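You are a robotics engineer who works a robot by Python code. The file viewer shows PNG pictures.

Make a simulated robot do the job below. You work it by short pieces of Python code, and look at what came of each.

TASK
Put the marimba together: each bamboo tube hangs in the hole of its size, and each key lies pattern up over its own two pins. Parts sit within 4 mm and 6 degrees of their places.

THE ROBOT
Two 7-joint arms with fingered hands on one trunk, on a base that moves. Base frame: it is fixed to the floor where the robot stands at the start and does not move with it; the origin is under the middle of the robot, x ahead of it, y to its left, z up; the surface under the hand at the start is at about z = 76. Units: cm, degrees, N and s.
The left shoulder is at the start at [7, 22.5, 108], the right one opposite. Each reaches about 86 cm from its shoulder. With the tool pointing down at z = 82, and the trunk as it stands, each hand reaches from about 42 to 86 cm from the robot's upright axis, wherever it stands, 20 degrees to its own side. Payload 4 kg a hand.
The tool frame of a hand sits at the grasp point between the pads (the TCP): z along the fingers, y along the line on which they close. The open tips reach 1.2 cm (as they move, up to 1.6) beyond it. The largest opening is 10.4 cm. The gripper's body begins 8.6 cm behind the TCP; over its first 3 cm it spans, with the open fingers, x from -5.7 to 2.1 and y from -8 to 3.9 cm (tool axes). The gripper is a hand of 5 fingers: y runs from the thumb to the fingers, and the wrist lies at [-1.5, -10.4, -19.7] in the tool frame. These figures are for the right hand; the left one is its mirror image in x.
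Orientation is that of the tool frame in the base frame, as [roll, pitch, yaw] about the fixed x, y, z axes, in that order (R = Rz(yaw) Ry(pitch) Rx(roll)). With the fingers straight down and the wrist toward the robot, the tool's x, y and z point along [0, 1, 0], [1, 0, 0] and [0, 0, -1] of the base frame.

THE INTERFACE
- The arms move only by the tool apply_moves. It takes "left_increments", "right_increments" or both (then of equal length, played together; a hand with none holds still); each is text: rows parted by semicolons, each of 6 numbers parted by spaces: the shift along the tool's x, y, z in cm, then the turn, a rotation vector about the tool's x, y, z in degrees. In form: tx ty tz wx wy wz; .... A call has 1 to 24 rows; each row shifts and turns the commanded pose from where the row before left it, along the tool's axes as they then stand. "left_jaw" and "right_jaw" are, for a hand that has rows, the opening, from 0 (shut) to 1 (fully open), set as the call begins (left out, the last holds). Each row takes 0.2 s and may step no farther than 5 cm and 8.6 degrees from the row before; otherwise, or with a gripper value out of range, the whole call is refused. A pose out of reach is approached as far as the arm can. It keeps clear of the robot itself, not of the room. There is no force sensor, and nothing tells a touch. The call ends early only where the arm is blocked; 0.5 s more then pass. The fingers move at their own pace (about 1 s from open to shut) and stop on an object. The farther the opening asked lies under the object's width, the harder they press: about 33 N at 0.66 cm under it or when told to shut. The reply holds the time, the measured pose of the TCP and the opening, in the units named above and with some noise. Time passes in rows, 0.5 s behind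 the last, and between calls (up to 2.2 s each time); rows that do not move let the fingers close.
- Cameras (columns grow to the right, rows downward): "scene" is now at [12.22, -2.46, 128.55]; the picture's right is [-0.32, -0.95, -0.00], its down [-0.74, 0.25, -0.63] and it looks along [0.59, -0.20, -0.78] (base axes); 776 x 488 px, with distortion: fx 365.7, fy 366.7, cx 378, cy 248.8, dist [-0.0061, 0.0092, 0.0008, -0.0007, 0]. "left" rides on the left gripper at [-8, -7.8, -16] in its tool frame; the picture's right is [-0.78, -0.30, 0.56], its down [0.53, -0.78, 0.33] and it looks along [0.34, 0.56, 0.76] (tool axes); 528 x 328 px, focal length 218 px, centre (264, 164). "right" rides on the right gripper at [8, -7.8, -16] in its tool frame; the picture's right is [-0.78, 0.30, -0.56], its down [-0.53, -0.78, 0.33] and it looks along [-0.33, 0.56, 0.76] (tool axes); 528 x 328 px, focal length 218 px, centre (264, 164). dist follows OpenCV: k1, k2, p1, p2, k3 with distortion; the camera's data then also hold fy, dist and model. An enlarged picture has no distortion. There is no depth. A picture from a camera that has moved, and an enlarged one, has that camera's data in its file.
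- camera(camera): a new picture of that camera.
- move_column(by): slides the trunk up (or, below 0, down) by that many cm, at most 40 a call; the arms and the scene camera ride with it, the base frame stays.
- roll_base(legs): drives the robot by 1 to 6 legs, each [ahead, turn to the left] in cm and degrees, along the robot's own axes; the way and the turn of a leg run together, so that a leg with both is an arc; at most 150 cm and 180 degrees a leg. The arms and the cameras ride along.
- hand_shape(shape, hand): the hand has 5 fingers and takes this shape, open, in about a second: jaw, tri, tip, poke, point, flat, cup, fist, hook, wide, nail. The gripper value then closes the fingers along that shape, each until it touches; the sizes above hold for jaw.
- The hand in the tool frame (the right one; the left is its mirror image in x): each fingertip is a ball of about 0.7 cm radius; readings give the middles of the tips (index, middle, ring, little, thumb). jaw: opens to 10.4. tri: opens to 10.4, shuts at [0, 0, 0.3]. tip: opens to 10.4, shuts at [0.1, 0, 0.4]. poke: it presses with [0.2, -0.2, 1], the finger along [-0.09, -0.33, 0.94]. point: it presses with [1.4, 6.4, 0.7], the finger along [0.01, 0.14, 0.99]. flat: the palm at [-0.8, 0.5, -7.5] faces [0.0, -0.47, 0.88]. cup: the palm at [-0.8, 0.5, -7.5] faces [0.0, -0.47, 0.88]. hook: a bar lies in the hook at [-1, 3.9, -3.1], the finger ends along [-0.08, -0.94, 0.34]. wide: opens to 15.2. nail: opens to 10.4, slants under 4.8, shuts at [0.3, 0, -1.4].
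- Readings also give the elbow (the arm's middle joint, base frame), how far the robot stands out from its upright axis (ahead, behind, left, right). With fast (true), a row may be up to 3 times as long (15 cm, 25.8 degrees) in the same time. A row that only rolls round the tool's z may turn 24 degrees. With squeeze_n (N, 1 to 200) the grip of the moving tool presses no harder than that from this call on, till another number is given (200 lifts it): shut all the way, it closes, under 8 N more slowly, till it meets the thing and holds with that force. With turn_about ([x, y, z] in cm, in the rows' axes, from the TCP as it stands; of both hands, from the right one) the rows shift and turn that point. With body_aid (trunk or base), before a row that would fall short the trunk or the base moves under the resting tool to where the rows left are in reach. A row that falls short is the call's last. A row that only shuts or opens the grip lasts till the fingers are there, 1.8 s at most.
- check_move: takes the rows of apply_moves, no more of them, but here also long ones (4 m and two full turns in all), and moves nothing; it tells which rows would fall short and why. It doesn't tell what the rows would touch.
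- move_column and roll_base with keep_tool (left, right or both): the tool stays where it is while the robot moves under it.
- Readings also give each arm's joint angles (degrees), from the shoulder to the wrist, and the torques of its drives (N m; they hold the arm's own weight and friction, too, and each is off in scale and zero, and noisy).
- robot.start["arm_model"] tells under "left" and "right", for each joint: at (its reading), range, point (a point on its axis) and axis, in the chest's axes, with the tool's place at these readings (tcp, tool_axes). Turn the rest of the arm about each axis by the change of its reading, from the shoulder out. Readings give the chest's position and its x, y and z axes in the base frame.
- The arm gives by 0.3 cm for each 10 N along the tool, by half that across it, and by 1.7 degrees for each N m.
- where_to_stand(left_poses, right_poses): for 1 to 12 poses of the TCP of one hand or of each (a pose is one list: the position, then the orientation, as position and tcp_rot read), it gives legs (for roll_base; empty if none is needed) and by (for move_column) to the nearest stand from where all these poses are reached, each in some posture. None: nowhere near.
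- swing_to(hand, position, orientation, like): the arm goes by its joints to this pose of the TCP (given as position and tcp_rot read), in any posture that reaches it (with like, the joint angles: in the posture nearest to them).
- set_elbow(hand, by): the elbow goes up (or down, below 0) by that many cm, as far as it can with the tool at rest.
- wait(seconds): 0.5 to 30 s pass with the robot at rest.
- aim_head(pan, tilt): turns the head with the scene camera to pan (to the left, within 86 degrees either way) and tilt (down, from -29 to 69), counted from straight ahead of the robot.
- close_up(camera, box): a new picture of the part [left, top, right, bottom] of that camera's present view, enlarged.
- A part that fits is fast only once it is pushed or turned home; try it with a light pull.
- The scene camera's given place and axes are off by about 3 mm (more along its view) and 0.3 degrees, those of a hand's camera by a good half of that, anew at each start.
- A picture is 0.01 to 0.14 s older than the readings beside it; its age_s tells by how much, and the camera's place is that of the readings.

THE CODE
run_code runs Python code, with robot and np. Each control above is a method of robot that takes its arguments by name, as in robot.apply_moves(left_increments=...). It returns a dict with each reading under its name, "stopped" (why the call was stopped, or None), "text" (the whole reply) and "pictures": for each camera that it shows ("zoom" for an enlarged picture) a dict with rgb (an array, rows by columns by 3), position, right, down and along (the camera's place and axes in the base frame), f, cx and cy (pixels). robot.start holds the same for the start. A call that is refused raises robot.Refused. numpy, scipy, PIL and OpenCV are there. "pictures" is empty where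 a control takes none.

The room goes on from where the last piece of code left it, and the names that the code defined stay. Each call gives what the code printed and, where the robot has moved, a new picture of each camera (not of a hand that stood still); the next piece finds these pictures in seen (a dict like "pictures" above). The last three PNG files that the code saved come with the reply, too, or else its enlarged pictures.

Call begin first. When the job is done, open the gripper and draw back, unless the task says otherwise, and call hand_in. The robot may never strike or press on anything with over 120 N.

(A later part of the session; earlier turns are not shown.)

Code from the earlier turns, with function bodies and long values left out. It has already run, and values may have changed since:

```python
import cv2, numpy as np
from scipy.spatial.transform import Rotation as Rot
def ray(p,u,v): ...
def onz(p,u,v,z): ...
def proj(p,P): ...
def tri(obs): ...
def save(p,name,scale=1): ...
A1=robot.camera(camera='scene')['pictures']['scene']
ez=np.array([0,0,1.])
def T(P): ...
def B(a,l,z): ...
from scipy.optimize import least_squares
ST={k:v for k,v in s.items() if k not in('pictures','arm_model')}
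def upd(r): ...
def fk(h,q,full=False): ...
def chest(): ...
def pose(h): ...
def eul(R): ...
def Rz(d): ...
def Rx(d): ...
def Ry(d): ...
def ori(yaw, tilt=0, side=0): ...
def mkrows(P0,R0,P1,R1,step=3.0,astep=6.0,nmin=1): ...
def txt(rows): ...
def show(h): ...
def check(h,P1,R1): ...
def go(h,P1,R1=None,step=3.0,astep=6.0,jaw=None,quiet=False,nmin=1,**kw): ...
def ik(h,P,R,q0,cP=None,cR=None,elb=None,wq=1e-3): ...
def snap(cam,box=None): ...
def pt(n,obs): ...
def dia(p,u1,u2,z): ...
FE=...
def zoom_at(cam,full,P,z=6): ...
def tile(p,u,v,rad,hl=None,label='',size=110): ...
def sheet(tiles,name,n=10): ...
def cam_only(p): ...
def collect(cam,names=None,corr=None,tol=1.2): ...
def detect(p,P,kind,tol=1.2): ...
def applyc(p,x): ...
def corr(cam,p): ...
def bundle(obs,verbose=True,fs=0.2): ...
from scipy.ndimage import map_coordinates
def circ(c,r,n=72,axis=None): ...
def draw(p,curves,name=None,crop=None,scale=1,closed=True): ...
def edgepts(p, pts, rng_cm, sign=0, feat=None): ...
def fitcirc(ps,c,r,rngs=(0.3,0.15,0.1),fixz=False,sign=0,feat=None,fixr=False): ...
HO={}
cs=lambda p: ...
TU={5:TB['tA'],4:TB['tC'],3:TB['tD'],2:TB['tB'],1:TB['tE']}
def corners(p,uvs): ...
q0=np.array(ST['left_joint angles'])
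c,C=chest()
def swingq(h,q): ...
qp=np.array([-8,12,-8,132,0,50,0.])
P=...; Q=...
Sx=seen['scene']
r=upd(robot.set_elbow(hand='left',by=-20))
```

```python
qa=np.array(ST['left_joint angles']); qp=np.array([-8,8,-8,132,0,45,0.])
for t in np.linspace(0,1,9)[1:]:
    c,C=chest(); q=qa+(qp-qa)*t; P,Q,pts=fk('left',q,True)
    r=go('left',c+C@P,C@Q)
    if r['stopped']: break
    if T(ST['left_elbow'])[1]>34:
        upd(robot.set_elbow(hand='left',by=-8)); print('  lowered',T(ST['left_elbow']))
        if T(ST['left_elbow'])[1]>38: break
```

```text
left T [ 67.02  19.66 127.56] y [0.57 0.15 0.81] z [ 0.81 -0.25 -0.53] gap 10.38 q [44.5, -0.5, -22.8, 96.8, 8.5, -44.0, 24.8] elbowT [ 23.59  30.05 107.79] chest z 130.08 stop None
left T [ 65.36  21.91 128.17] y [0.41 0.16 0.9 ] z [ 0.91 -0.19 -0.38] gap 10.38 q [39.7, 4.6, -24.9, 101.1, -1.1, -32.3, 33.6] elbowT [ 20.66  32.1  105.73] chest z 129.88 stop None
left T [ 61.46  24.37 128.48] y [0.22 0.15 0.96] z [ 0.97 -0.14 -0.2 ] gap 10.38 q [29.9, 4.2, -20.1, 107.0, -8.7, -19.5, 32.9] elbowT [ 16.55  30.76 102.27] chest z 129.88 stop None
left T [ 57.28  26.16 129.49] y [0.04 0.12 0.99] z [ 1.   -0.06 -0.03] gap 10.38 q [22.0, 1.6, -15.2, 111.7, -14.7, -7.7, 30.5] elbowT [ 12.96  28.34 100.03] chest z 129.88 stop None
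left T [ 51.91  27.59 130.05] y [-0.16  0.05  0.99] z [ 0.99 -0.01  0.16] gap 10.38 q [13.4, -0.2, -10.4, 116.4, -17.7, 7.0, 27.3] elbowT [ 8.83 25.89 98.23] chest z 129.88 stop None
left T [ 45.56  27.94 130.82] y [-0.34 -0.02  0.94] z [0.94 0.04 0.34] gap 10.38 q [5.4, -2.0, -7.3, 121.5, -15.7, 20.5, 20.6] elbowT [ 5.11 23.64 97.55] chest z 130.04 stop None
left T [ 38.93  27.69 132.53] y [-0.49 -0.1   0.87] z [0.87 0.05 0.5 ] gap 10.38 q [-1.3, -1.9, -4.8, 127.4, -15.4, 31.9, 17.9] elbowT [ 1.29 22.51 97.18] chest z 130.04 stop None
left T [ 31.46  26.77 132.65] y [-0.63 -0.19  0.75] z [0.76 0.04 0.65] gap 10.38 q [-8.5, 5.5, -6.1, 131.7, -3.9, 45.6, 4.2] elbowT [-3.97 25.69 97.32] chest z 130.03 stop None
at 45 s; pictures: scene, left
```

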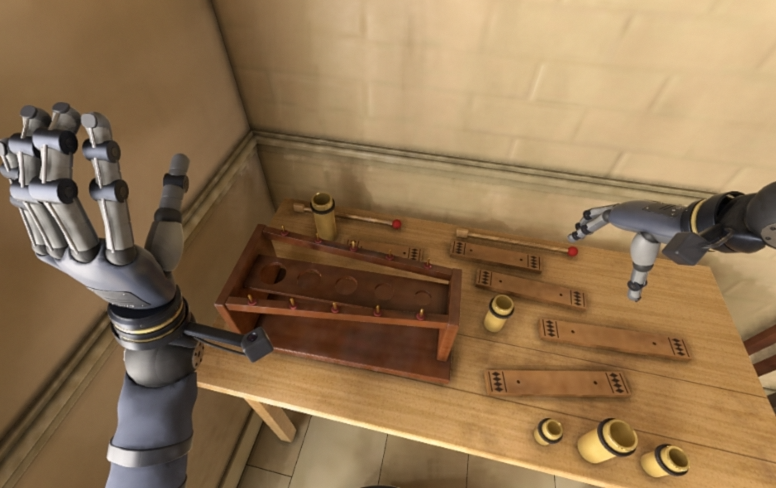

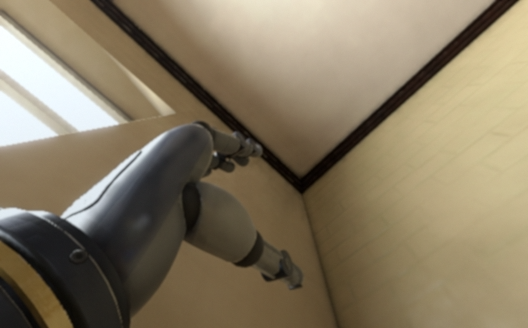

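```python
def jaw(h,v,n=1,**kw):
    return upd(robot.apply_moves(**{h+'_increments':'; '.join(['0 0 0 0 0 0']*n),h+'_jaw':float(v)},**kw))
TIPS={}
for sh in ('tip','jaw','tri'):
    upd(robot.hand_shape(shape=sh,hand='right'))
    for v in (0.7,0.55,0.42,0.28):
        jaw('right',v,2); TIPS[sh,v]=np.array(ST['right_fingertips']); print(sh,v,ST['right_finger_gap'],ST['right_fingertips'])
    F=snap('scene'); save(zoom_at('scene',F,pose('right')[0]+[0,0,3],z=3.5),sh+'.png')
```

```text
tip 0.7 7.05 [[-0.01, 4.25, 0.4], [-0.94, -0.39, -4.73], [-2.56, -0.71, -5.54], [-3.64, -0.79, -6.22], [-0.01, -4.42, 0.39]]
tip 0.55 5.56 [[0.0, 3.53, 0.42], [-0.94, -0.39, -4.73], [-2.55, -0.76, -5.45], [-3.64, -0.79, -6.22], [-0.01, -3.57, 0.18]]
tip 0.42 4.22 [[0.06, 2.92, 0.36], [-0.94, -0.39, -4.73], [-2.55, -0.76, -5.45], [-3.57, -0.74, -6.01], [0.01, -3.0, 0.29]]
tip 0.28 2.58 [[-0.01, 2.12, 0.4], [-0.94, -0.39, -4.73], [-2.55, -0.76, -5.45], [-3.72, -0.72, -6.25], [0.03, -2.19, 0.29]]
jaw 0.7 7.29 [[0.61, 4.45, 0.37], [-1.1, 4.4, 0.42], [-2.71, 4.41, 0.0], [-4.33, 4.47, -1.3], [-0.08, -4.41, 0.26]]
jaw 0.55 5.66 [[0.65, 3.63, 0.37], [-1.09, 3.63, 0.37], [-2.79, 3.69, 0.06], [-4.29, 3.79, -1.26], [-0.07, -3.68, 0.34]]
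jaw 0.42 4.29 [[0.73, 2.93, 0.43], [-1.27, 2.83, 0.33], [-2.76, 2.96, -0.02], [-4.23, 3.21, -1.21], [0.0, -2.86, 0.29]]
jaw 0.28 3.06 [[0.61, 2.04, 0.42], [-1.14, 2.12, 0.41], [-2.79, 2.23, 0.04], [-4.31, 2.31, -1.22], [0.04, -2.08, 0.32]]
tri 0.7 7.61 [[0.93, 4.31, 0.38], [-0.94, 4.42, 0.41], [-2.5, -0.69, -5.51], [-3.57, -0.81, -6.28], [0.01, -4.46, 0.4]]
tri 0.55 5.66 [[0.88, 3.58, 0.44], [-0.91, 3.6, 0.42], [-2.5, -0.69, -5.51], [-3.57, -0.81, -6.28], [0.01, -3.65, 0.31]]
tri 0.42 4.38 [[0.93, 2.85, 0.34], [-0.89, 2.79, 0.35], [-2.5, -0.69, -5.51], [-3.57, -0.81, -6.28], [0.07, -2.95, 0.34]]
tri 0.28 2.97 [[0.94, 2.17, 0.42], [-0.92, 2.1, 0.49], [-2.52, -0.6, -5.59], [-3.75, -0.8, -6.23], [-0.03, -2.23, 0.2]]
at 63 s; pictures: scene, right, tip.png, jaw.png, tri.png
```

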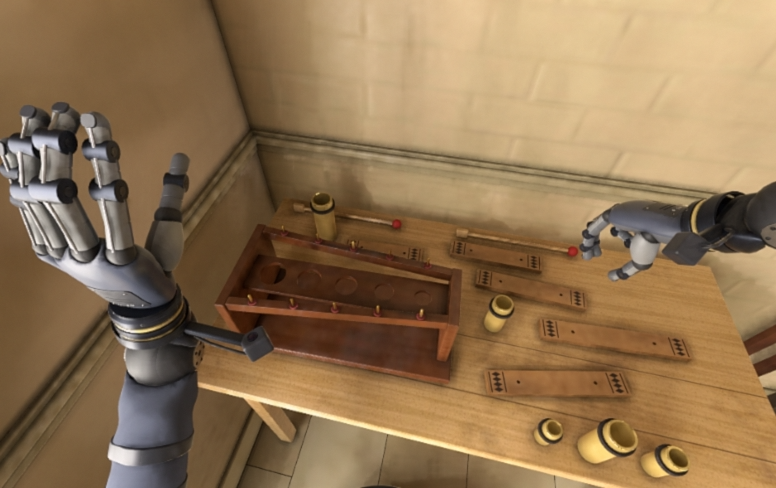

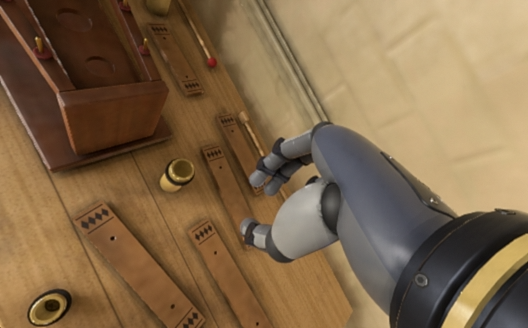

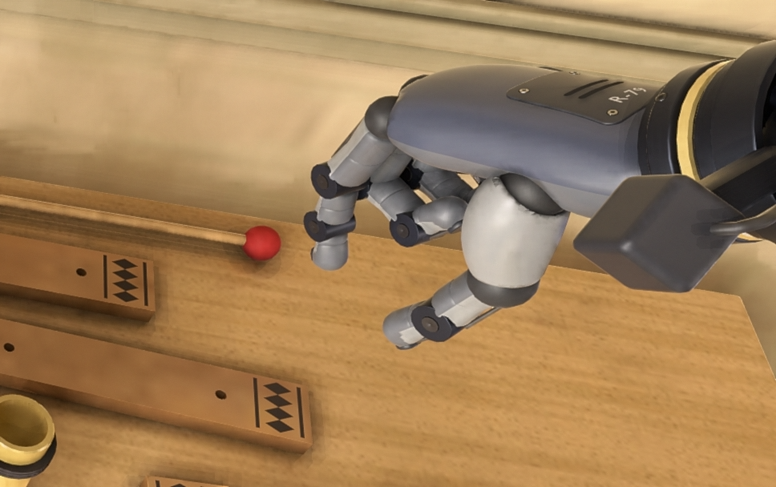

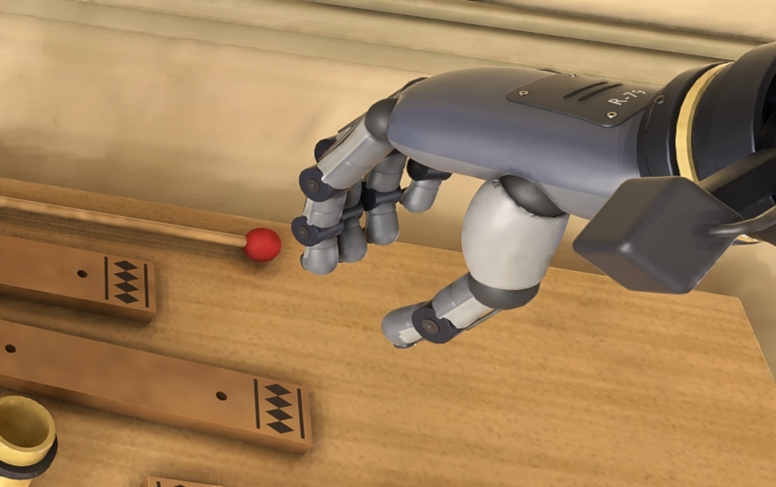

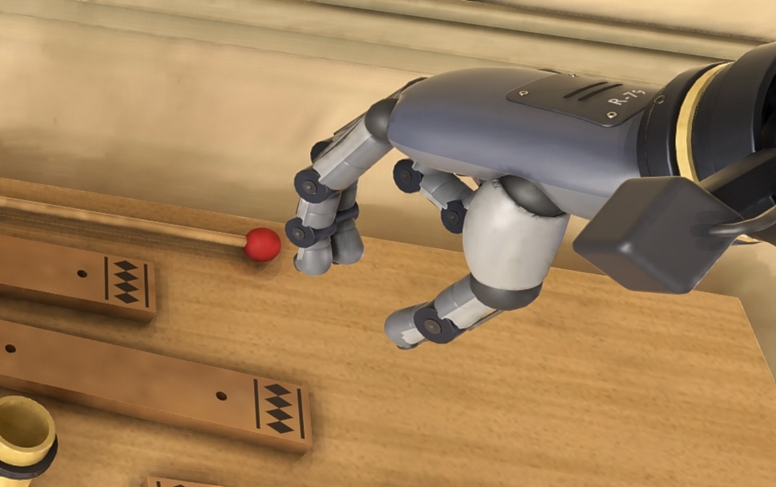

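```python
def settle(h,P,R,tolp=0.08,tola=0.25,n=2):
    for k in range(n):
        P0,R0=pose(h); ea_=np.degrees(np.linalg.norm(Rot.from_matrix(R0.T@R).as_rotvec()))
        if np.linalg.norm(P0-P)<tolp and ea_<tola: break
        go(h,P,R,quiet=True)
    show(h)
def tube_curves(top,ax,i):
    ro=TU[i]['ro']; h=TU[i]['h']; ax=np.array(ax,float)
    return [circ(top,ro,36,ax),circ(top-ax*2.2,ro+0.55,36,ax),circ(top-ax*h,ro,36,ax)]
def look(P,span,curves=(),name='t.png',cams=('scene','right'),size=520):
    out={};tiles=[]
    for cam in cams:
        F=snap(cam); d=(P-F['position'])@F['along']; z=float(np.clip(F['rgb'].shape[0]/(span*F['f']/d),1,6))
        p=zoom_at(cam,F,P,z) if z>1.05 else F
        if p is None: p=F
        p=corr(cam,p); out[cam]=p; sc=2
        im=draw(p,curves,scale=sc); u,v=proj(p,P); tiles.append(tile({'rgb':im},u*sc,v*sc,sc*span/2*p['f']/d,size=size,label=cam))
    sheet(tiles,name,len(tiles)); return out
def grasp_pose(i,yaw):
    R=ori(yaw); return TU[i]['top']-[0,0,0.42]-R[:,1]*0.08,R
P,R=grasp_pose(3,35)
go('right',P+[0,0,12],R,jaw=(2*TU[3]['ro']+2.2)/10.4)
go('right',P+[0,0,3],R,step=2); settle('right',P+[0,0,3],R)
o=look(TU[3]['top']-[0,0,2],16,tube_curves(TU[3]['top'],ez,3))
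```

```text
right T [ 55.34 -12.87  96.86] y [ 0.82  0.57 -0.  ] z [-0.01  0.01 -1.  ] gap 5.98 q [24.5, 66.2, -38.3, 117.1, 49.6, -56.1, 27.5] elbowT [ 29.61 -45.18 117.47] chest z 130.03 stop None
right T [ 55.39 -13.25  87.95] y [0.82 0.57 0.  ] z [ 0. -0. -1.] gap 5.98 q [18.6, 61.3, -43.1, 108.4, 40.2, -45.7, 27.3] elbowT [ 28.74 -44.11 114.32] chest z 129.9 stop None
right T [ 55.4  -12.97  87.8 ] y [ 0.82  0.57 -0.  ] z [-0.  0. -1.] gap 5.98 q [18.8, 60.8, -43.3, 107.9, 40.8, -45.7, 27.0] elbowT [ 28.88 -43.78 114.22] chest z 129.89 stop None
at 68 s; pictures: scene, right, t.png
```

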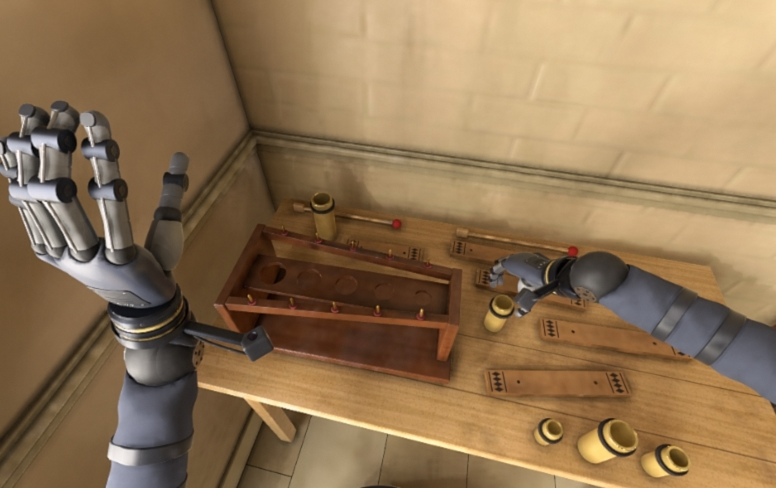

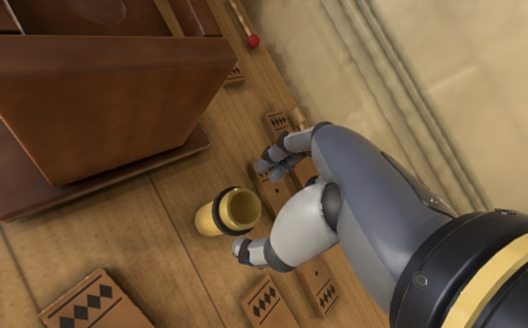

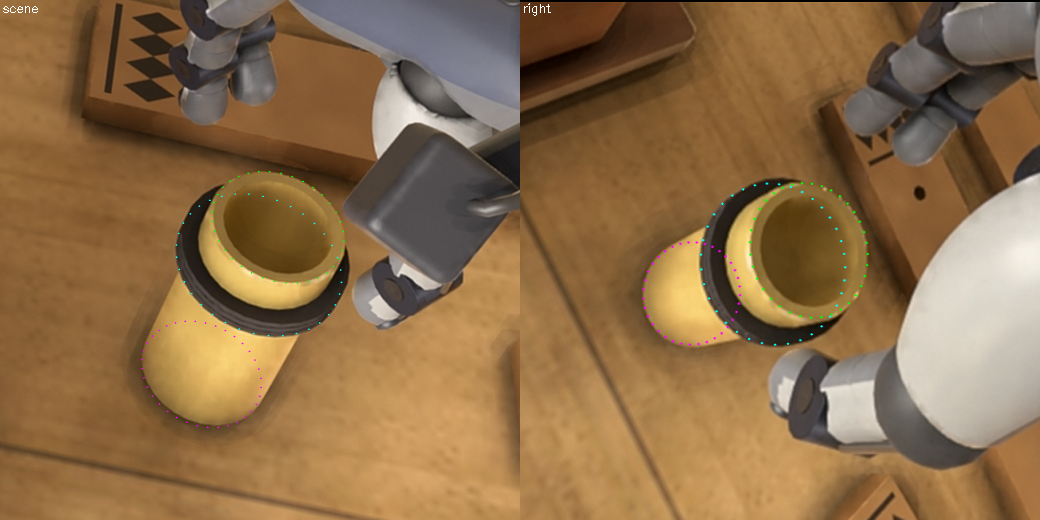

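```python
def go(h,P1,R1=None,step=3.0,astep=6.0,jaw=None,quiet=False,nmin=1,rest=2,**kw):
    P0,R0=pose(h)
    if R1 is None: R1=R0
    rows=mkrows(P0,R0,np.array(P1,float),R1,step,astep,nmin)+[np.zeros(6)]*rest
    for i in range(0,len(rows),24):
        a={h+'_increments':txt(rows[i:i+24])}
        if jaw is not None: a[h+'_jaw']=float(jaw)
        r=upd(robot.apply_moves(**a,**kw))
        if r['stopped']: print('STOPPED',r['stopped']); break
    if not quiet: show(h)
    return r
def err(h,P,R):
    P0,R0=pose(h); return T(P0-P), T(np.degrees(Rot.from_matrix(R0@R.T).as_rotvec()))
for k in range(3):
    upd(robot.wait(seconds=0.5)); print(err('right',P+[0,0,3],R),ST['chest position'])
go('right',P,R,step=0.8); print(err('right',P,R))
for k in range(2):
    upd(robot.wait(seconds=0.5)); print(err('right',P,R),ST['chest position'])
o=look(TU[3]['top']-[0,0,2],14,tube_curves(TU[3]['top'],ez,3))
```

```text
(array([-0.02,  0.09, -0.14]), array([0.02, 0.14, 0.  ])) [0.06, -0.02, 129.89]
(array([-0.  ,  0.08, -0.14]), array([0.02, 0.14, 0.  ])) [0.06, -0.02, 129.89]
(array([-0.01,  0.09, -0.14]), array([0.02, 0.14, 0.  ])) [0.06, -0.02, 129.89]
right T [ 55.55 -13.33  84.91] y [0.82 0.58 0.01] z [ 0.01  0.   -1.  ] gap 5.98 q [17.0, 58.5, -44.1, 103.8, 38.2, -42.0, 26.1] elbowT [ 28.52 -43.24 112.71] chest z 129.89 stop None
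(array([ 0.14, -0.26, -0.04]), array([ 0.09, -0.3 ,  0.1 ]))
(array([ 0.16, -0.27,  0.  ]), array([ 0.15, -0.38,  0.1 ])) [0.06, -0.02, 129.89]
(array([ 0.17, -0.27,  0.  ]), array([ 0.15, -0.38,  0.1 ])) [0.06, -0.02, 129.89]
at 72 s; pictures: scene, right, t.png
```

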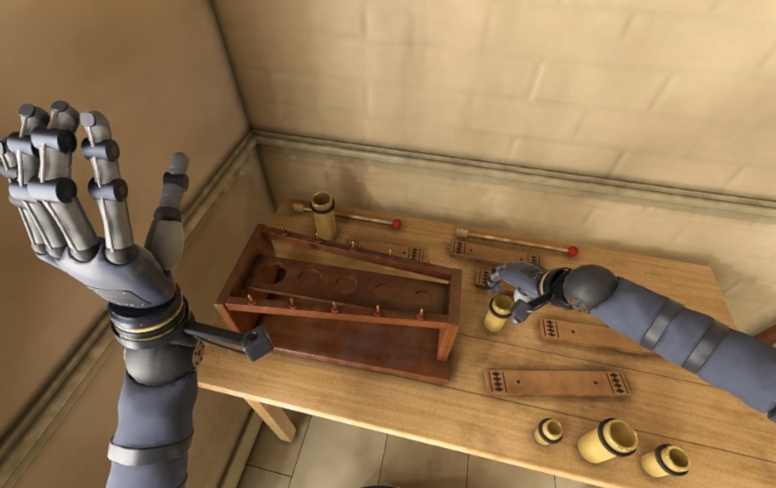

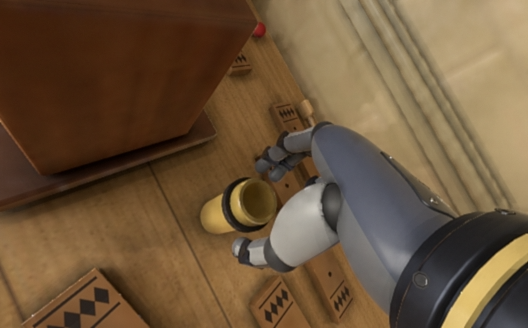

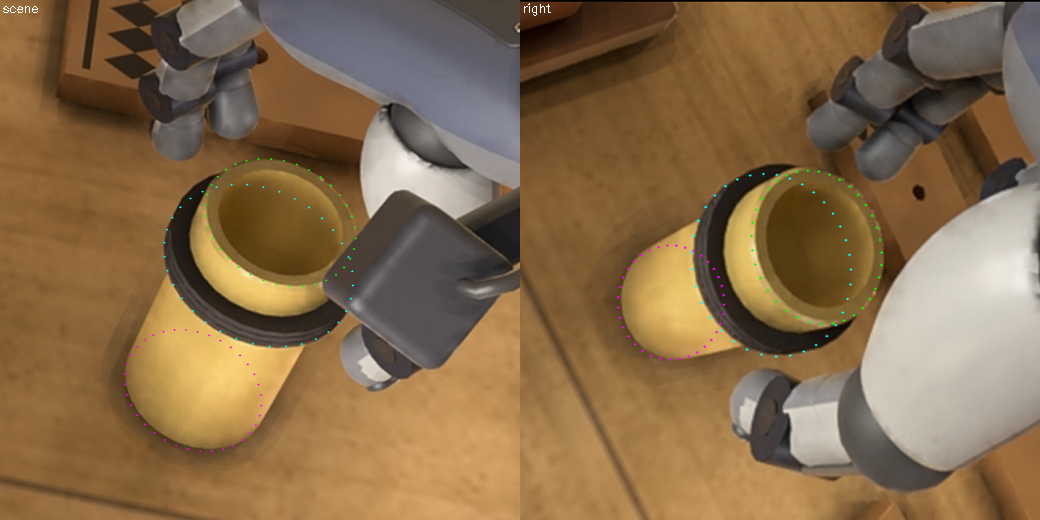

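```python
def fine(h,P,R,tolp=0.07,tola=0.2,n=5,g=0.8,verbose=False,**kw):
    for k in range(n):
        P0,R0=pose(h); rv=Rot.from_matrix(R0.T@R).as_rotvec()
        if np.linalg.norm(P0-P)<tolp and np.degrees(np.linalg.norm(rv))<tola: break
        r=go(h,P0+g*(P-P0),R0@Rot.from_rotvec(g*rv).as_matrix(),quiet=True,**kw)
        if verbose: print('  ',err(h,P,R))
        if r['stopped']: break
    print('fine',k,err(h,P,R))
def tips(h='right'):
    P0,R0=pose(h); return P0+np.array(ST[h+'_fingertips'])@R0.T
fine('right',P,R,verbose=True)
tp=tips(); print(T(tp))
o=look(TU[3]['top']-[0,0,1],12,[tp[[0,1,4]]]+[circ(t,0.7,16) for t in tp[[0,1,4]]])
```

```text
(array([-0.05,  0.16, -0.01]), array([-0.06,  0.08,  0.1 ]))
   (array([ 0.13,  0.04, -0.02]), array([-0.06,  0.08,  0.1 ]))
   (array([-0.03, -0.  , -0.02]), array([ 0.02,  0.14, -0.3 ]))
   (array([-0.11,  0.02, -0.02]), array([ 0.23, -0.33,  0.1 ]))
   (array([ 0.03, -0.08, -0.04]), array([-0.48,  0.16,  0.1 ]))
fine 4 (array([ 0.03, -0.08, -0.04]), array([-0.48,  0.16,  0.1 ]))
[[ 57.88 -10.23  84.52]
 [ 58.96 -11.75  84.54]
 [ 56.41 -15.5   90.52]
 [ 56.96 -16.62  91.16]
 [ 52.27 -15.37  84.64]]
at 75 s; pictures: scene, t.png
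```

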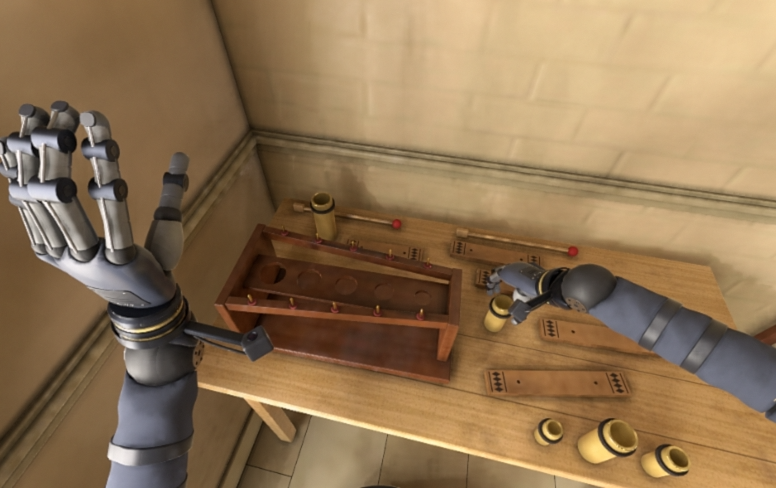

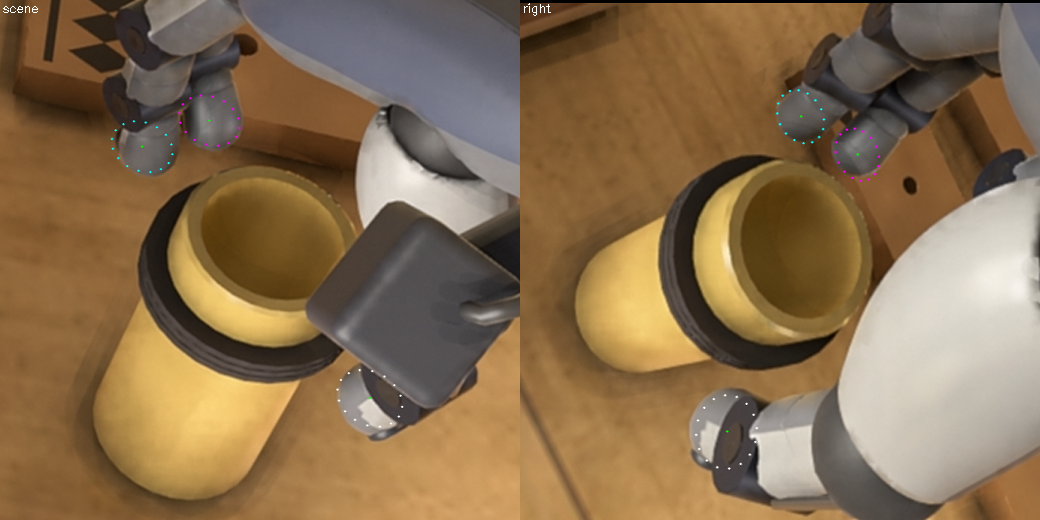

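```python
jaw('right',0,1,squeeze_n=10); jaw('right',0,2); print(ST['right_finger_gap'],ST['right_fingertips']); show('right')
def hold(top,ax,h='right'):
    P0,R0=pose(h); return R0.T@(top-P0),R0.T@np.array(ax,float)
def held(G,h='right'):
    P0,R0=pose(h); return P0+R0@G[0],R0@G[1]
G=hold(TU[3]['top'],ez); print(G)
go('right',pose('right')[0]+[0,0,3],R,step=0.8)
top,ax=held(G); o=look(top-[0,0,4],15,tube_curves(top,ax,3)); print(ST['right_finger_gap'],ST['right_fingertips'])
```

```text
3.27 [[0.81, 2.18, 0.38], [-0.92, 2.47, 0.34], [-2.44, -0.66, -6.25], [-3.58, -0.85, -6.85], [-0.02, -2.61, 0.35]]
right T [ 55.31 -13.12  84.98] y [ 0.82  0.57 -0.  ] z [ 0.   -0.01 -1.  ] gap 3.27 q [17.3, 58.4, -44.2, 104.3, 37.9, -43.1, 26.4] elbowT [ 28.47 -43.12 112.73] chest z 129.89 stop None
(array([-0.02,  0.2 , -0.39]), array([-0.01, -0.  , -1.  ]))
right T [ 55.39 -13.07  87.95] y [0.82 0.57 0.  ] z [ 0.  0. -1.] gap 3.3 q [18.4, 60.8, -42.7, 108.3, 40.4, -46.3, 27.6] elbowT [ 28.5  -43.9  113.83] chest z 129.89 stop None
3.3 [[0.81, 2.18, 0.38], [-0.92, 2.47, 0.34], [-2.49, -0.46, -6.62], [-3.72, -0.51, -7.14], [-0.02, -2.61, 0.35]]
at 79 s; pictures: scene, right, t.png
```

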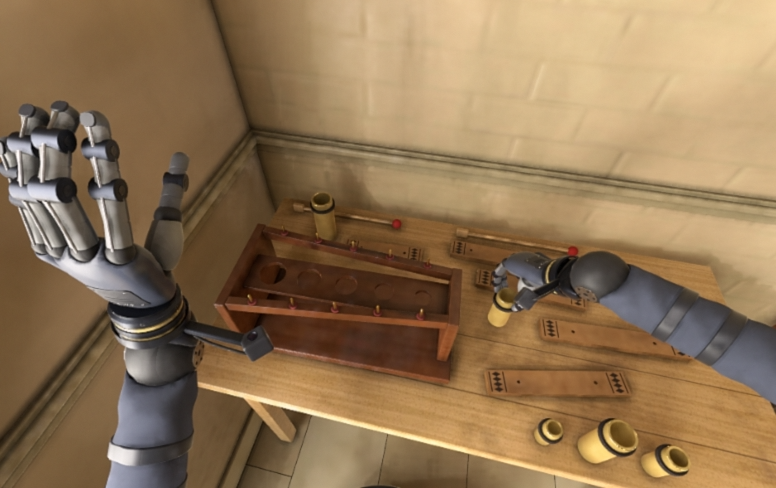

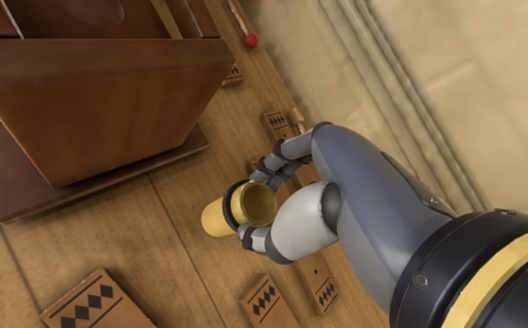

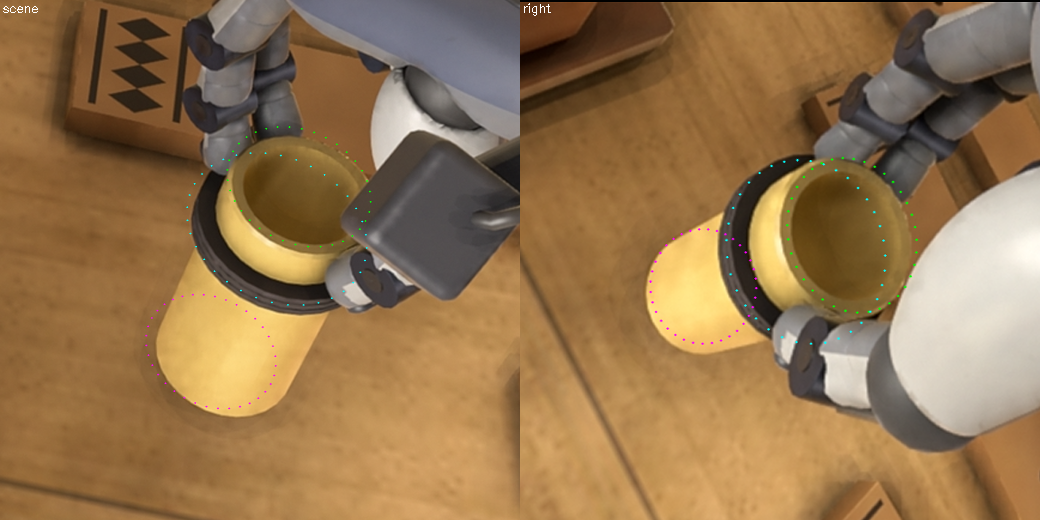

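```python
def search(p,uv,nr,ppc,rg,sign):
    if '_b' not in p: p['_b']=cv2.GaussianBlur(p['rgb'].astype(np.float32),(0,0),1.0)
    im=p['_b']; s_=np.arange(-rg*ppc,rg*ppc+.01,0.25)
    S=uv[:,None,:]+s_[None,:,None]*nr[:,None,:]-0.5
    val=sum(map_coordinates(im[...,k],[S[...,1],S[...,0]],order=1,mode='nearest') for k in (0,1))
    g=np.gradient(val,axis=1)*4; g=np.abs(g) if sign==0 else sign*g
    j=g.argmax(1); w=g.max(1); H,W=im.shape[:2]
    ok=(j>0)&(j<len(s_)-1)&(uv[:,0]>3)&(uv[:,0]<W-3)&(uv[:,1]>3)&(uv[:,1]<H-3)&(w>4)
    return uv+s_[j][:,None]*nr,ok
def tube_pts(p,top,ax,i,lower=True):
    # returns 3d points, outward 3d offsets, edge signs
    ro,ri,h=TU[i]['ro'],TU[i]['ri'],TU[i]['h']; out=[]
    c=circ(top,ri,60,ax); out.append((c,(c-top)/ri,+1,np.ones(60,bool)))
    v=p['position']-top; vp=v-ax*(v@ax); dist=np.linalg.norm(vp); e1=vp/dist; e2=np.cross(ax,e1)
    if lower and dist>ro*1.3:
        a0=np.arccos(ro/dist); bot=top-ax*h
        t=np.linspace(-a0,a0,40); n=np.outer(np.cos(t),e1)+np.outer(np.sin(t),e2); out.append((bot+ro*n,n,-1,None))
        hid=2.2+0.9*(v@ax)/dist*np.sqrt((ro+.55)**2-ro**2)
        if hid<h-0.3:
            for sg in(-1,1):
                n=np.cos(a0)*e1+sg*np.sin(a0)*e2; z=np.linspace(hid,h,15); out.append((top-np.outer(z,ax)+ro*n,np.tile(n,(15,1)),-1,None))
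    # collar: lower outer edge toward the camera
    if dist>(ro+.55)*1.3:
        a1=np.arccos((ro+.55)/dist); t=np.linspace(-a1,a1,30); n=np.outer(np.cos(t),e1)+np.outer(np.sin(t),e2); out.append((top-2.2*ax+(ro+.53)*n,n,+1,None))
    return out
def fit_tube(ps,top,ax,i,rngs=(0.5,0.3,0.15,0.1),lower=True):
    x=np.r_[top,ax[0]/ax[2],ax[1]/ax[2]]; x0=x.copy()
    def un(y): a=np.array([y[3],y[4],1.]); return y[:3],a/np.linalg.norm(a)
    for rg in rngs:
        E=[]
        for p in ps:
            t_,a_=un(x); ppc=p['f']/((t_-p['position'])@p['along'])
            for pts,n,sg,_ in tube_pts(p,t_,a_,i,lower):
                uv=proj(p,pts); tg=np.gradient(uv,axis=0); nr=np.c_[tg[:,1],-tg[:,0]]; nr/=np.linalg.norm(nr,axis=1)[:,None]
                if (nr*(proj(p,pts+0.05*n)-uv)).sum()<0: nr=-nr
                e,ok=search(p,uv,nr,ppc,rg,sg)
                Rl=Rot.align_vectors([a_],[ez])[0].as_matrix()
                E.append((p,(pts-t_)@Rl,e,nr,ok,ppc))
        def f(y):
            t_,a_=un(y); Rl=Rot.align_vectors([a_],[ez])[0].as_matrix()
            return np.concatenate([(((proj(p,t_+loc@Rl.T)-e)*nr).sum(1)/ppc)[ok] for p,loc,e,nr,ok,ppc in E]+[(y-x0)*0.02])
        o=least_squares(f,x,loss='cauchy',f_scale=max(0.03,rg/5)); x=o.x
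    t_,a_=un(x); print('fit top',T(t_),'bottom',T(t_-a_*TU[i]['h']),'tilt deg',np.degrees(T(a_)[:2]),'med',round(float(np.median(np.abs(o.fun))),3),len(o.fun))
    return t_,a_
def overlay(o,P,span,curves,name='t.png',size=520):
    tiles=[]
    for cam,p in o.items():
        d=(P-p['position'])@p['along']; im=draw(p,curves,scale=2); u,v=proj(p,P); tiles.append(tile({'rgb':im},u*2,v*2,span*p['f']/d,size=size,label=cam))
    sheet(tiles,name,len(tiles))
top,ax=fit_tube(list(o.values()),top,ax,3); G=hold(top,ax); print(G)
def place_pose(G,i,zbot,yaw):
    R=ori(yaw); a=R@G[1]; R=Rot.align_vectors([ez],[a])[0].as_matrix()@R
    top=HO[i][0].copy(); top[2]=zbot+TU[i]['h']; return top-R@G[0],R
P1,R1=place_pose(G,3,99,70)
Pn=pose('right')[0]; go('right',[Pn[0],Pn[1],P1[2]],R)
go('right',P1,R1,step=2.5)
top,ax=held(G); o=look(top-[0,0,8],24,[]); top,ax=fit_tube(list(o.values()),top,ax,3); G=hold(top,ax); print(G)
overlay(o,top-[0,0,8],24,tube_curves(top,ax,3)+[circ(*HO[3],36)])
```

```text
fit top [ 54.72 -12.73  88.91] bottom [ 55.12 -13.09  79.55] tilt deg [-2.44  2.21] med 0.027 205
(array([ 0.66, -0.35, -0.96]), array([ 0.06, -0.01, -1.  ]))
right T [ 55.47 -12.95 107.26] y [ 0.82  0.58 -0.  ] z [-0.  0. -1.] gap 3.29 q [35.8, 69.3, -33.1, 122.4, 62.0, -69.1, 26.8] elbowT [ 31.06 -45.5  120.67] chest z 129.89 stop None
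right T [ 49.39  18.19 107.27] y [ 0.34  0.94 -0.01] z [-0.06  0.01 -1.  ] gap 3.23 q [58.3, 19.9, -54.3, 100.3, 57.3, -79.6, 12.5] elbowT [ 42.85 -20.31 114.45] chest z 129.95 stop None
fit top [ 48.97  17.99 107.95] bottom [48.43 17.94 98.6 ] tilt deg [3.3  0.31] med 0.031 258
(array([ 0.37, -0.34, -0.66]), array([ 0.  ,  0.01, -1.  ]))
at 84 s; pictures: scene, right, t.png
```

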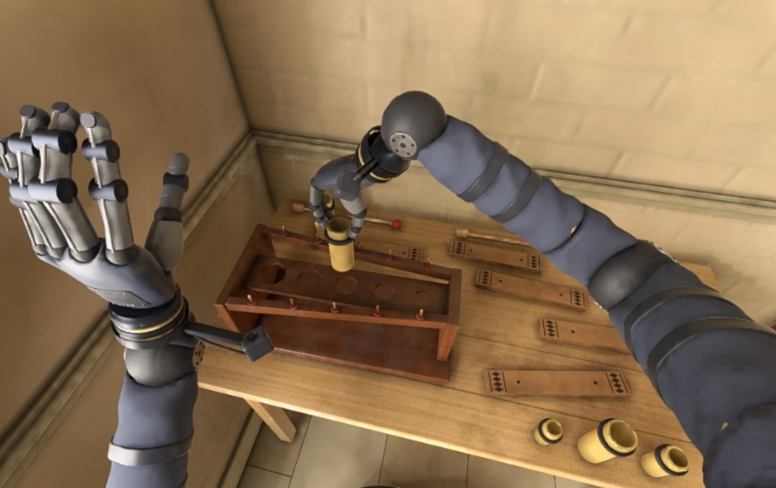

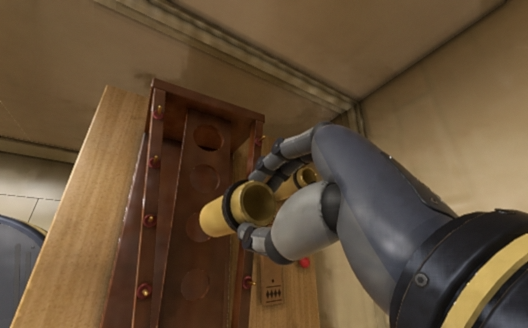

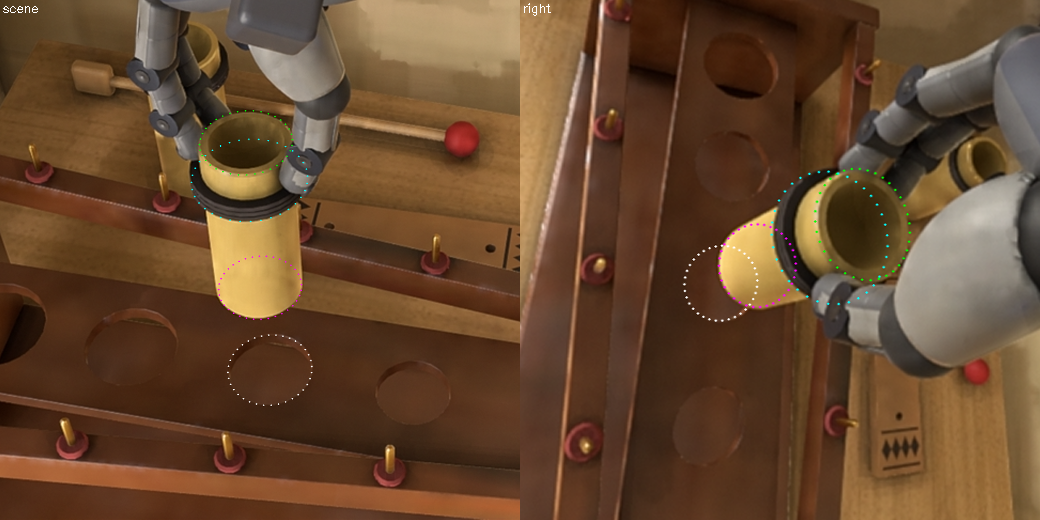

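```python
def fit_tube(ps,top,ax,i,rngs=(0.5,0.3,0.15,0.1),lower=True,zhand=None,zw=None):
    x=np.r_[top,ax[0]/ax[2],ax[1]/ax[2]]; x0=x.copy(); P0,R0=pose('right')
    def un(y): a=np.array([y[3],y[4],1.]); return y[:3],a/np.linalg.norm(a)
    for rg in rngs:
        E=[]
        for p in ps:
            t_,a_=un(x); ppc=p['f']/((t_-p['position'])@p['along'])
            for pts,n,sg,_ in tube_pts(p,t_,a_,i,lower):
                uv=proj(p,pts); tg=np.gradient(uv,axis=0); nr=np.c_[tg[:,1],-tg[:,0]]; nr/=np.linalg.norm(nr,axis=1)[:,None]
                if (nr*(proj(p,pts+0.05*n)-uv)).sum()<0: nr=-nr
                e,ok=search(p,uv,nr,ppc,rg,sg)
                Rl=Rot.align_vectors([a_],[ez])[0].as_matrix()
                E.append((p,(pts-t_)@Rl,e,nr,ok,ppc))
        def f(y):
            t_,a_=un(y); Rl=Rot.align_vectors([a_],[ez])[0].as_matrix(); pr=[]
            if zhand is not None: pr=[np.full(200,((t_-P0)@R0[:,2]-zhand))]
            return np.concatenate([(((proj(p,t_+loc@Rl.T)-e)*nr).sum(1)/ppc)[ok] for p,loc,e,nr,ok,ppc in E]+[(y-x0)*0.02]+pr)
        o=least_squares(f,x,loss='cauchy',f_scale=max(0.03,rg/5)); x=o.x
    t_,a_=un(x); n=len(o.fun)-5-(200 if zhand is not None else 0)
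    print('fit top',T(t_),'bottom',T(t_-a_*TU[i]['h']),'tilt deg',np.degrees(T(a_)[:2]),'med',round(float(np.median(np.abs(o.fun[:n]))),3),n)
    return t_,a_
G0=(np.array([0.2,-0.2,-0.39]),np.array([0,0,-1.]))
for ps in ([o['scene']],[o['right']],list(o.values())):
    top,ax=fit_tube(ps,*held(G0),3,zhand=-0.39); print(hold(top,ax))
G=hold(top,ax)
overlay(o,top-[0,0,4],14,tube_curves(top,ax,3)+[circ(top,TU[3]['ri'],36,ax)],size=700)
```

```text
fit top [ 49.2   18.09 107.67] bottom [48.66 18.11 98.32] tilt deg [ 3.27 -0.11] med 0.02 119
(array([ 0.17, -0.17, -0.39]), array([ 0.  ,  0.01, -1.  ]))
fit top [ 49.14  18.01 107.67] bottom [48.51 17.92 98.33] tilt deg [3.87 0.54] med 0.017 138
(array([ 0.2 , -0.26, -0.39]), array([-0.  ,  0.02, -1.  ]))
fit top [ 49.16  18.04 107.67] bottom [48.52 17.91 98.33] tilt deg [3.9  0.77] med 0.029 228
(array([ 0.19, -0.23, -0.39]), array([-0.  ,  0.03, -1.  ]))
at 84 s; pictures: t.png
```

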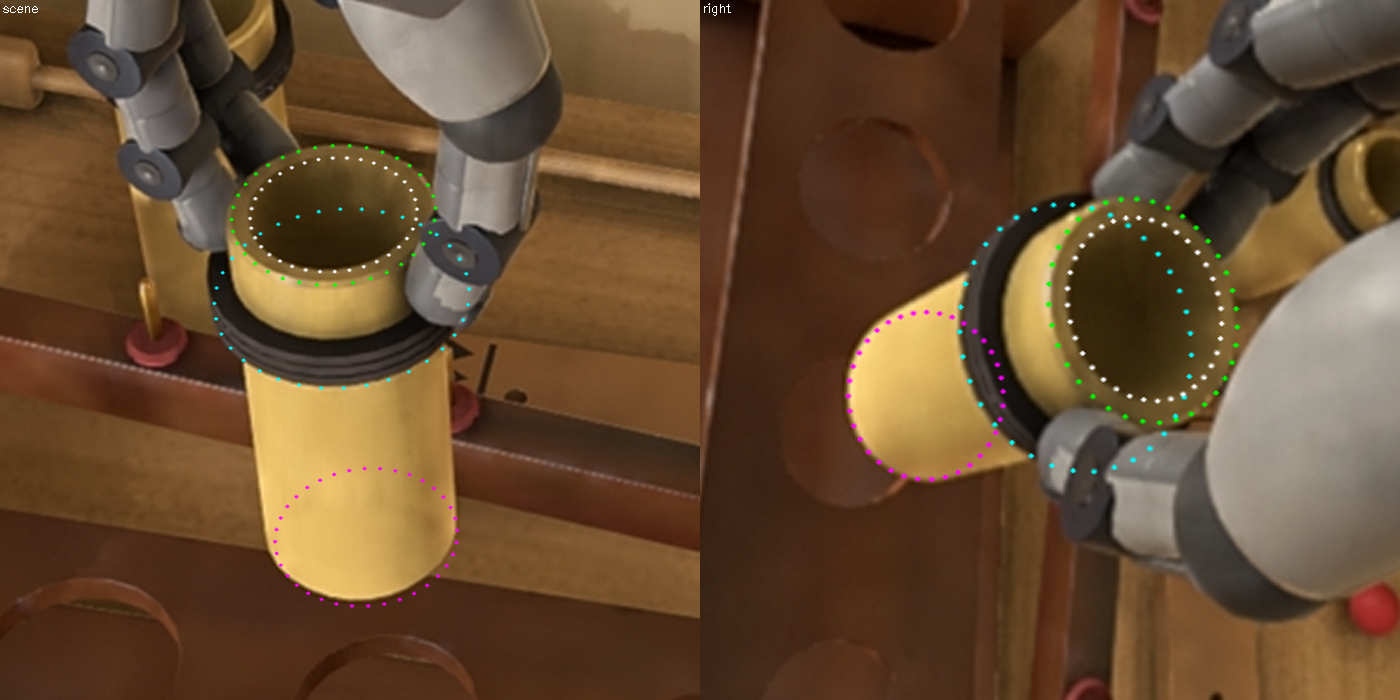

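```python
WASH=[a+str(i) for a in 'BF' for i in range(1,6)]
def localise(cam,names=None,tol=0.6,sp=0.07,sa=0.15,tiles=None):
    full=corr(cam,snap(cam)); ob=[]
    for n in (names or WASH):
        P=FE[n]; p=zoom_at(cam,full,P)
        if p is None: continue
        p=corr(cam,p); d=detect(p,P,'hole' if n[0]=='k' else 'wash',tol)
        if d is None: continue
        # reject partly hidden washers by their expected area
        v=P-p['position']; dist=np.linalg.norm(v); cz=abs(v[2])/dist; ca=(v@p['along'])/dist
        if n[0]!='k':
            Ae=(np.pi*0.74**2*cz+0.33*1.48*np.sqrt(1-cz*cz))/ca
            if not 0.86<d[3]/Ae<1.12: continue
        ob.append((n,cam_only(p),d[1],d[2]))
        if tiles is not None: tiles.append(tile(p,d[1],d[2],1.6*p['f']/(v@p['along']),d[4],n))
    def res(x):
        return np.array([(proj(applyc(p,x),FE[n])-[u,v])*((FE[n]-p['position'])@p['along'])/p['f'] for n,p,u,v in ob]).ravel()
    o=least_squares(lambda x:np.r_[res(x)/0.015,x[:3]/sp,x[3:]/sa],np.zeros(6),loss='soft_l1')
    if ob: print(cam,[a[0] for a in ob],'corr',o.x,'rms before/after %.3f %.3f'%(np.sqrt((res(np.zeros(6))**2).mean()),np.sqrt((res(o.x)**2).mean())))
    else: print(cam,'no features')
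    return o.x
tl=[]
LC={c:localise(c,tiles=tl) for c in('scene','right')}
o2={c:applyc({k:v for k,v in o[c].items()},LC[c]) for c in o}
for ps in ([o2['scene']],[o2['right']],list(o2.values())):
    top,ax=fit_tube(ps,*held(G0),3,zhand=-0.39); print(hold(top,ax))
sheet(tl,'t.png')
```

```text
scene ['F1', 'F2', 'F3', 'F4', 'F5'] corr [-0.02  0.    0.03  0.01  0.01  0.02] rms before/after 0.013 0.004
right ['B4', 'F1', 'F2', 'F3', 'F4'] corr [ 0.   -0.06 -0.05  0.01  0.04  0.05] rms before/after 0.050 0.005
fit top [ 49.21  18.09 107.67] bottom [48.68 18.11 98.32] tilt deg [ 3.25 -0.12] med 0.016 119
(array([ 0.16, -0.16, -0.39]), array([ 0.  ,  0.01, -1.  ]))
fit top [ 49.15  18.07 107.67] bottom [48.53 17.95 98.33] tilt deg [3.81 0.74] med 0.018 129
(array([ 0.21, -0.2 , -0.39]), array([-0.  ,  0.02, -1.  ]))
fit top [ 49.17  18.08 107.67] bottom [48.54 17.94 98.33] tilt deg [3.84 0.85] med 0.023 227
(array([ 0.19, -0.19, -0.39]), array([-0.  ,  0.03, -1.  ]))
at 84 s; pictures: t.png
```

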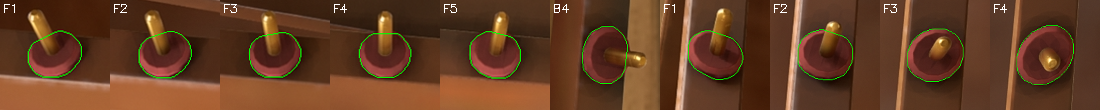

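```python
G=(np.array([0.19,-0.19,-0.39]),np.array([0,0.015,-1.]))
P1,R1=place_pose(G,3,96.5,70); go('right',P1,R1,step=1,astep=2)
P1,R1=place_pose(G,3,92.6,70); go('right',P1,R1,step=1)
def measure_tube(i,G,zhand,span=16,loc=True):
    top,ax=held(G); mid=top-ax*(TU[i]['h']/2+0.5)
    o=look(mid,span,[])
    if loc:
        for c in o: o[c]=applyc(o[c],localise(c))
    res={}
    for c in o: res[c]=fit_tube([o[c]],top,ax,i,zhand=zhand)
    tiles=[]
    for c,p in o.items():
        d=(mid-p['position'])@p['along']; im=draw(p,tube_curves(*res[c],i)+[circ(*HO[i],36)],scale=2); u,v=proj(p,mid); tiles.append(tile({'rgb':im},u*2,v*2,span*p['f']/d,size=640,label=c))
    sheet(tiles,'t.png',2)
    top=np.mean([res[c][0] for c in res],0); ax=np.mean([res[c][1] for c in res],0); ax/=np.linalg.norm(ax)
    print('bottom - hole',T(top-ax*TU[i]['h']-HO[i][0]),'top - hole',T(top-HO[i][0]))
    return hold(top,ax),o
G,o=measure_tube(3,G,-0.39); print(G)
```

```text
right T [ 49.1   18.18 105.37] y [0.34 0.94 0.01] z [-0.    0.01 -1.  ] gap 3.17 q [56.1, 20.7, -56.1, 102.7, 52.6, -77.2, 13.1] elbowT [ 42.13 -20.7  113.39] chest z 129.95 stop None
right T [ 48.85  18.16 101.71] y [0.34 0.94 0.02] z [ 0.01  0.02 -1.  ] gap 3.07 q [52.3, 21.4, -57.9, 101.9, 49.2, -73.0, 11.9] elbowT [ 41.09 -21.79 111.62] chest z 129.95 stop None
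scene ['F1', 'F2', 'F3', 'F4', 'F5'] corr [-0.01  0.    0.02  0.01  0.01  0.02] rms before/after 0.010 0.003
right ['B4', 'F1', 'F2', 'F3', 'F4'] corr [ 0.    0.04  0.03 -0.05  0.03  0.02] rms before/after 0.049 0.002
fit top [ 48.72  18.01 102.1 ] bottom [48.71 18.22 92.73] tilt deg [ 0.06 -1.29] med 0.019 122
fit top [ 48.69  18.03 102.1 ] bottom [48.57 18.17 92.73] tilt deg [ 0.75 -0.82] med 0.015 139
bottom - hole [-0.12  0.1   1.6 ] top - hole [-0.05 -0.07 10.97]
(array([ 0.08, -0.18, -0.39]), array([-0.01,  0.  , -1.  ]))
at 87 s; pictures: scene, right, t.png
```

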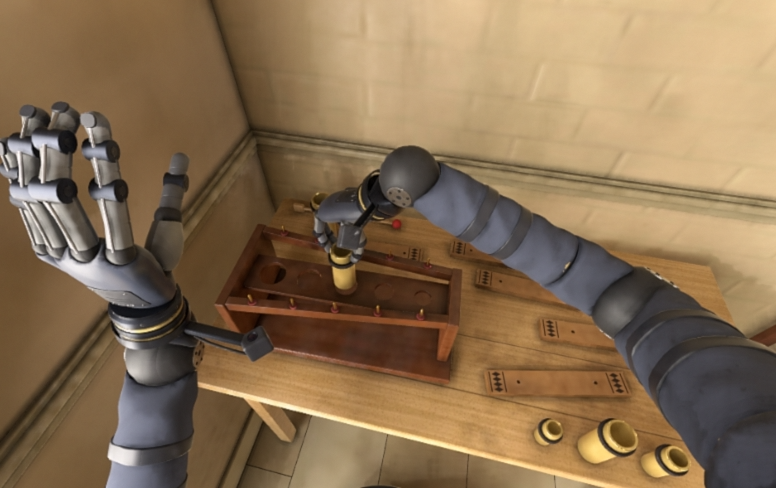

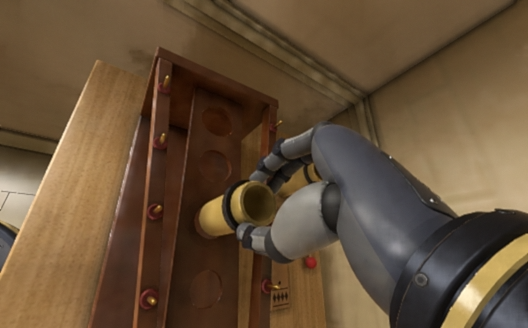

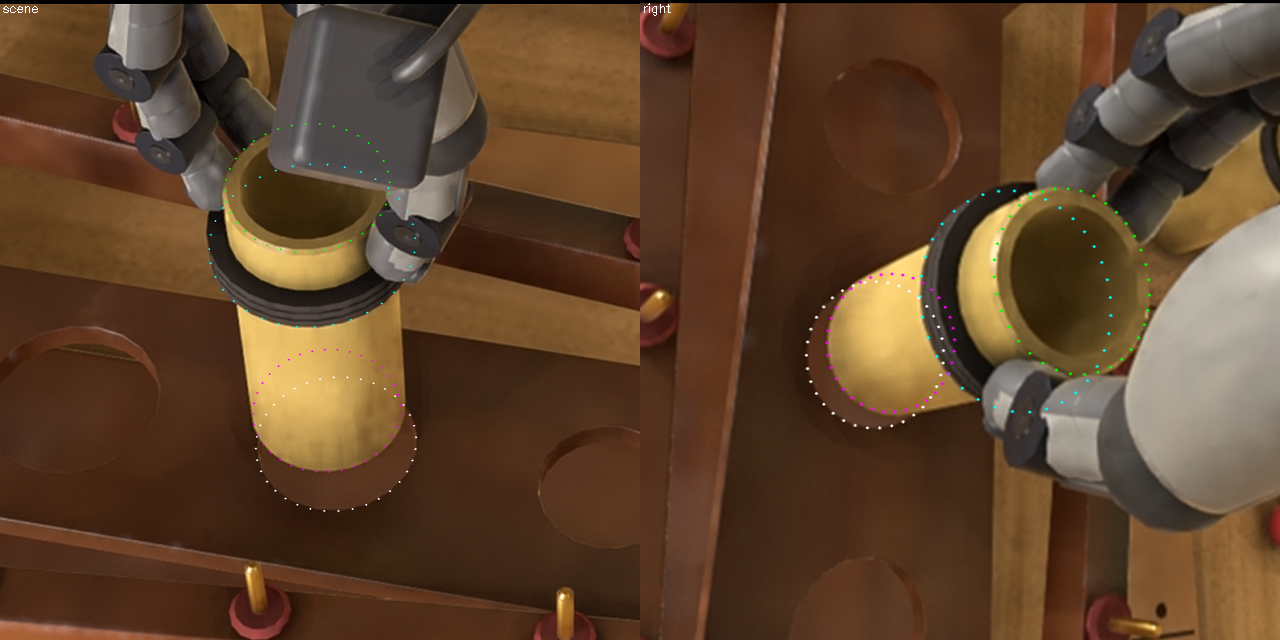

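```python
def bottom_to(G,i,z,dxy=(0,0),**kw):
    top,ax=held(G); bot=top-ax*TU[i]['h']; tg=HO[i][0]+B(dxy[0],dxy[1],0); tg[2]=z
    P0,R0=pose('right'); return go('right',P0+tg-bot,R0,**kw)
bottom_to(G,3,91.5,dxy=(-0.03,0),step=0.5)
G,o=measure_tube(3,G,-0.39,span=15); print(G)
```

```text
right T [ 49.05  17.98 100.65] y [0.34 0.94 0.02] z [ 0.01  0.02 -1.  ] gap 3.07 q [51.2, 21.8, -58.3, 101.5, 48.6, -71.7, 11.3] elbowT [ 40.46 -21.76 111.11] chest z 129.95 stop None
scene ['F1', 'F2', 'F3', 'F4', 'F5'] corr [-0.01  0.    0.01  0.01  0.    0.03] rms before/after 0.011 0.002
right ['B4', 'F1', 'F2', 'F3', 'F4'] corr [-0.09  0.   -0.01 -0.03 -0.09  0.11] rms before/after 0.102 0.004
fit top [ 48.56  17.97 101.04] bottom [48.28 17.76 91.68] tilt deg [1.67 1.28] med 0.026 94
fit top [ 48.79  17.82 101.04] bottom [48.5  17.83 91.67] tilt deg [ 1.8  -0.09] med 0.012 129
bottom - hole [-0.36 -0.29  0.54] top - hole [-0.08 -0.2   9.91]
(array([ 0.33, -0.2 , -0.39]), array([-0.02,  0.04, -1.  ]))
at 88 s; pictures: scene, right, t.png
```

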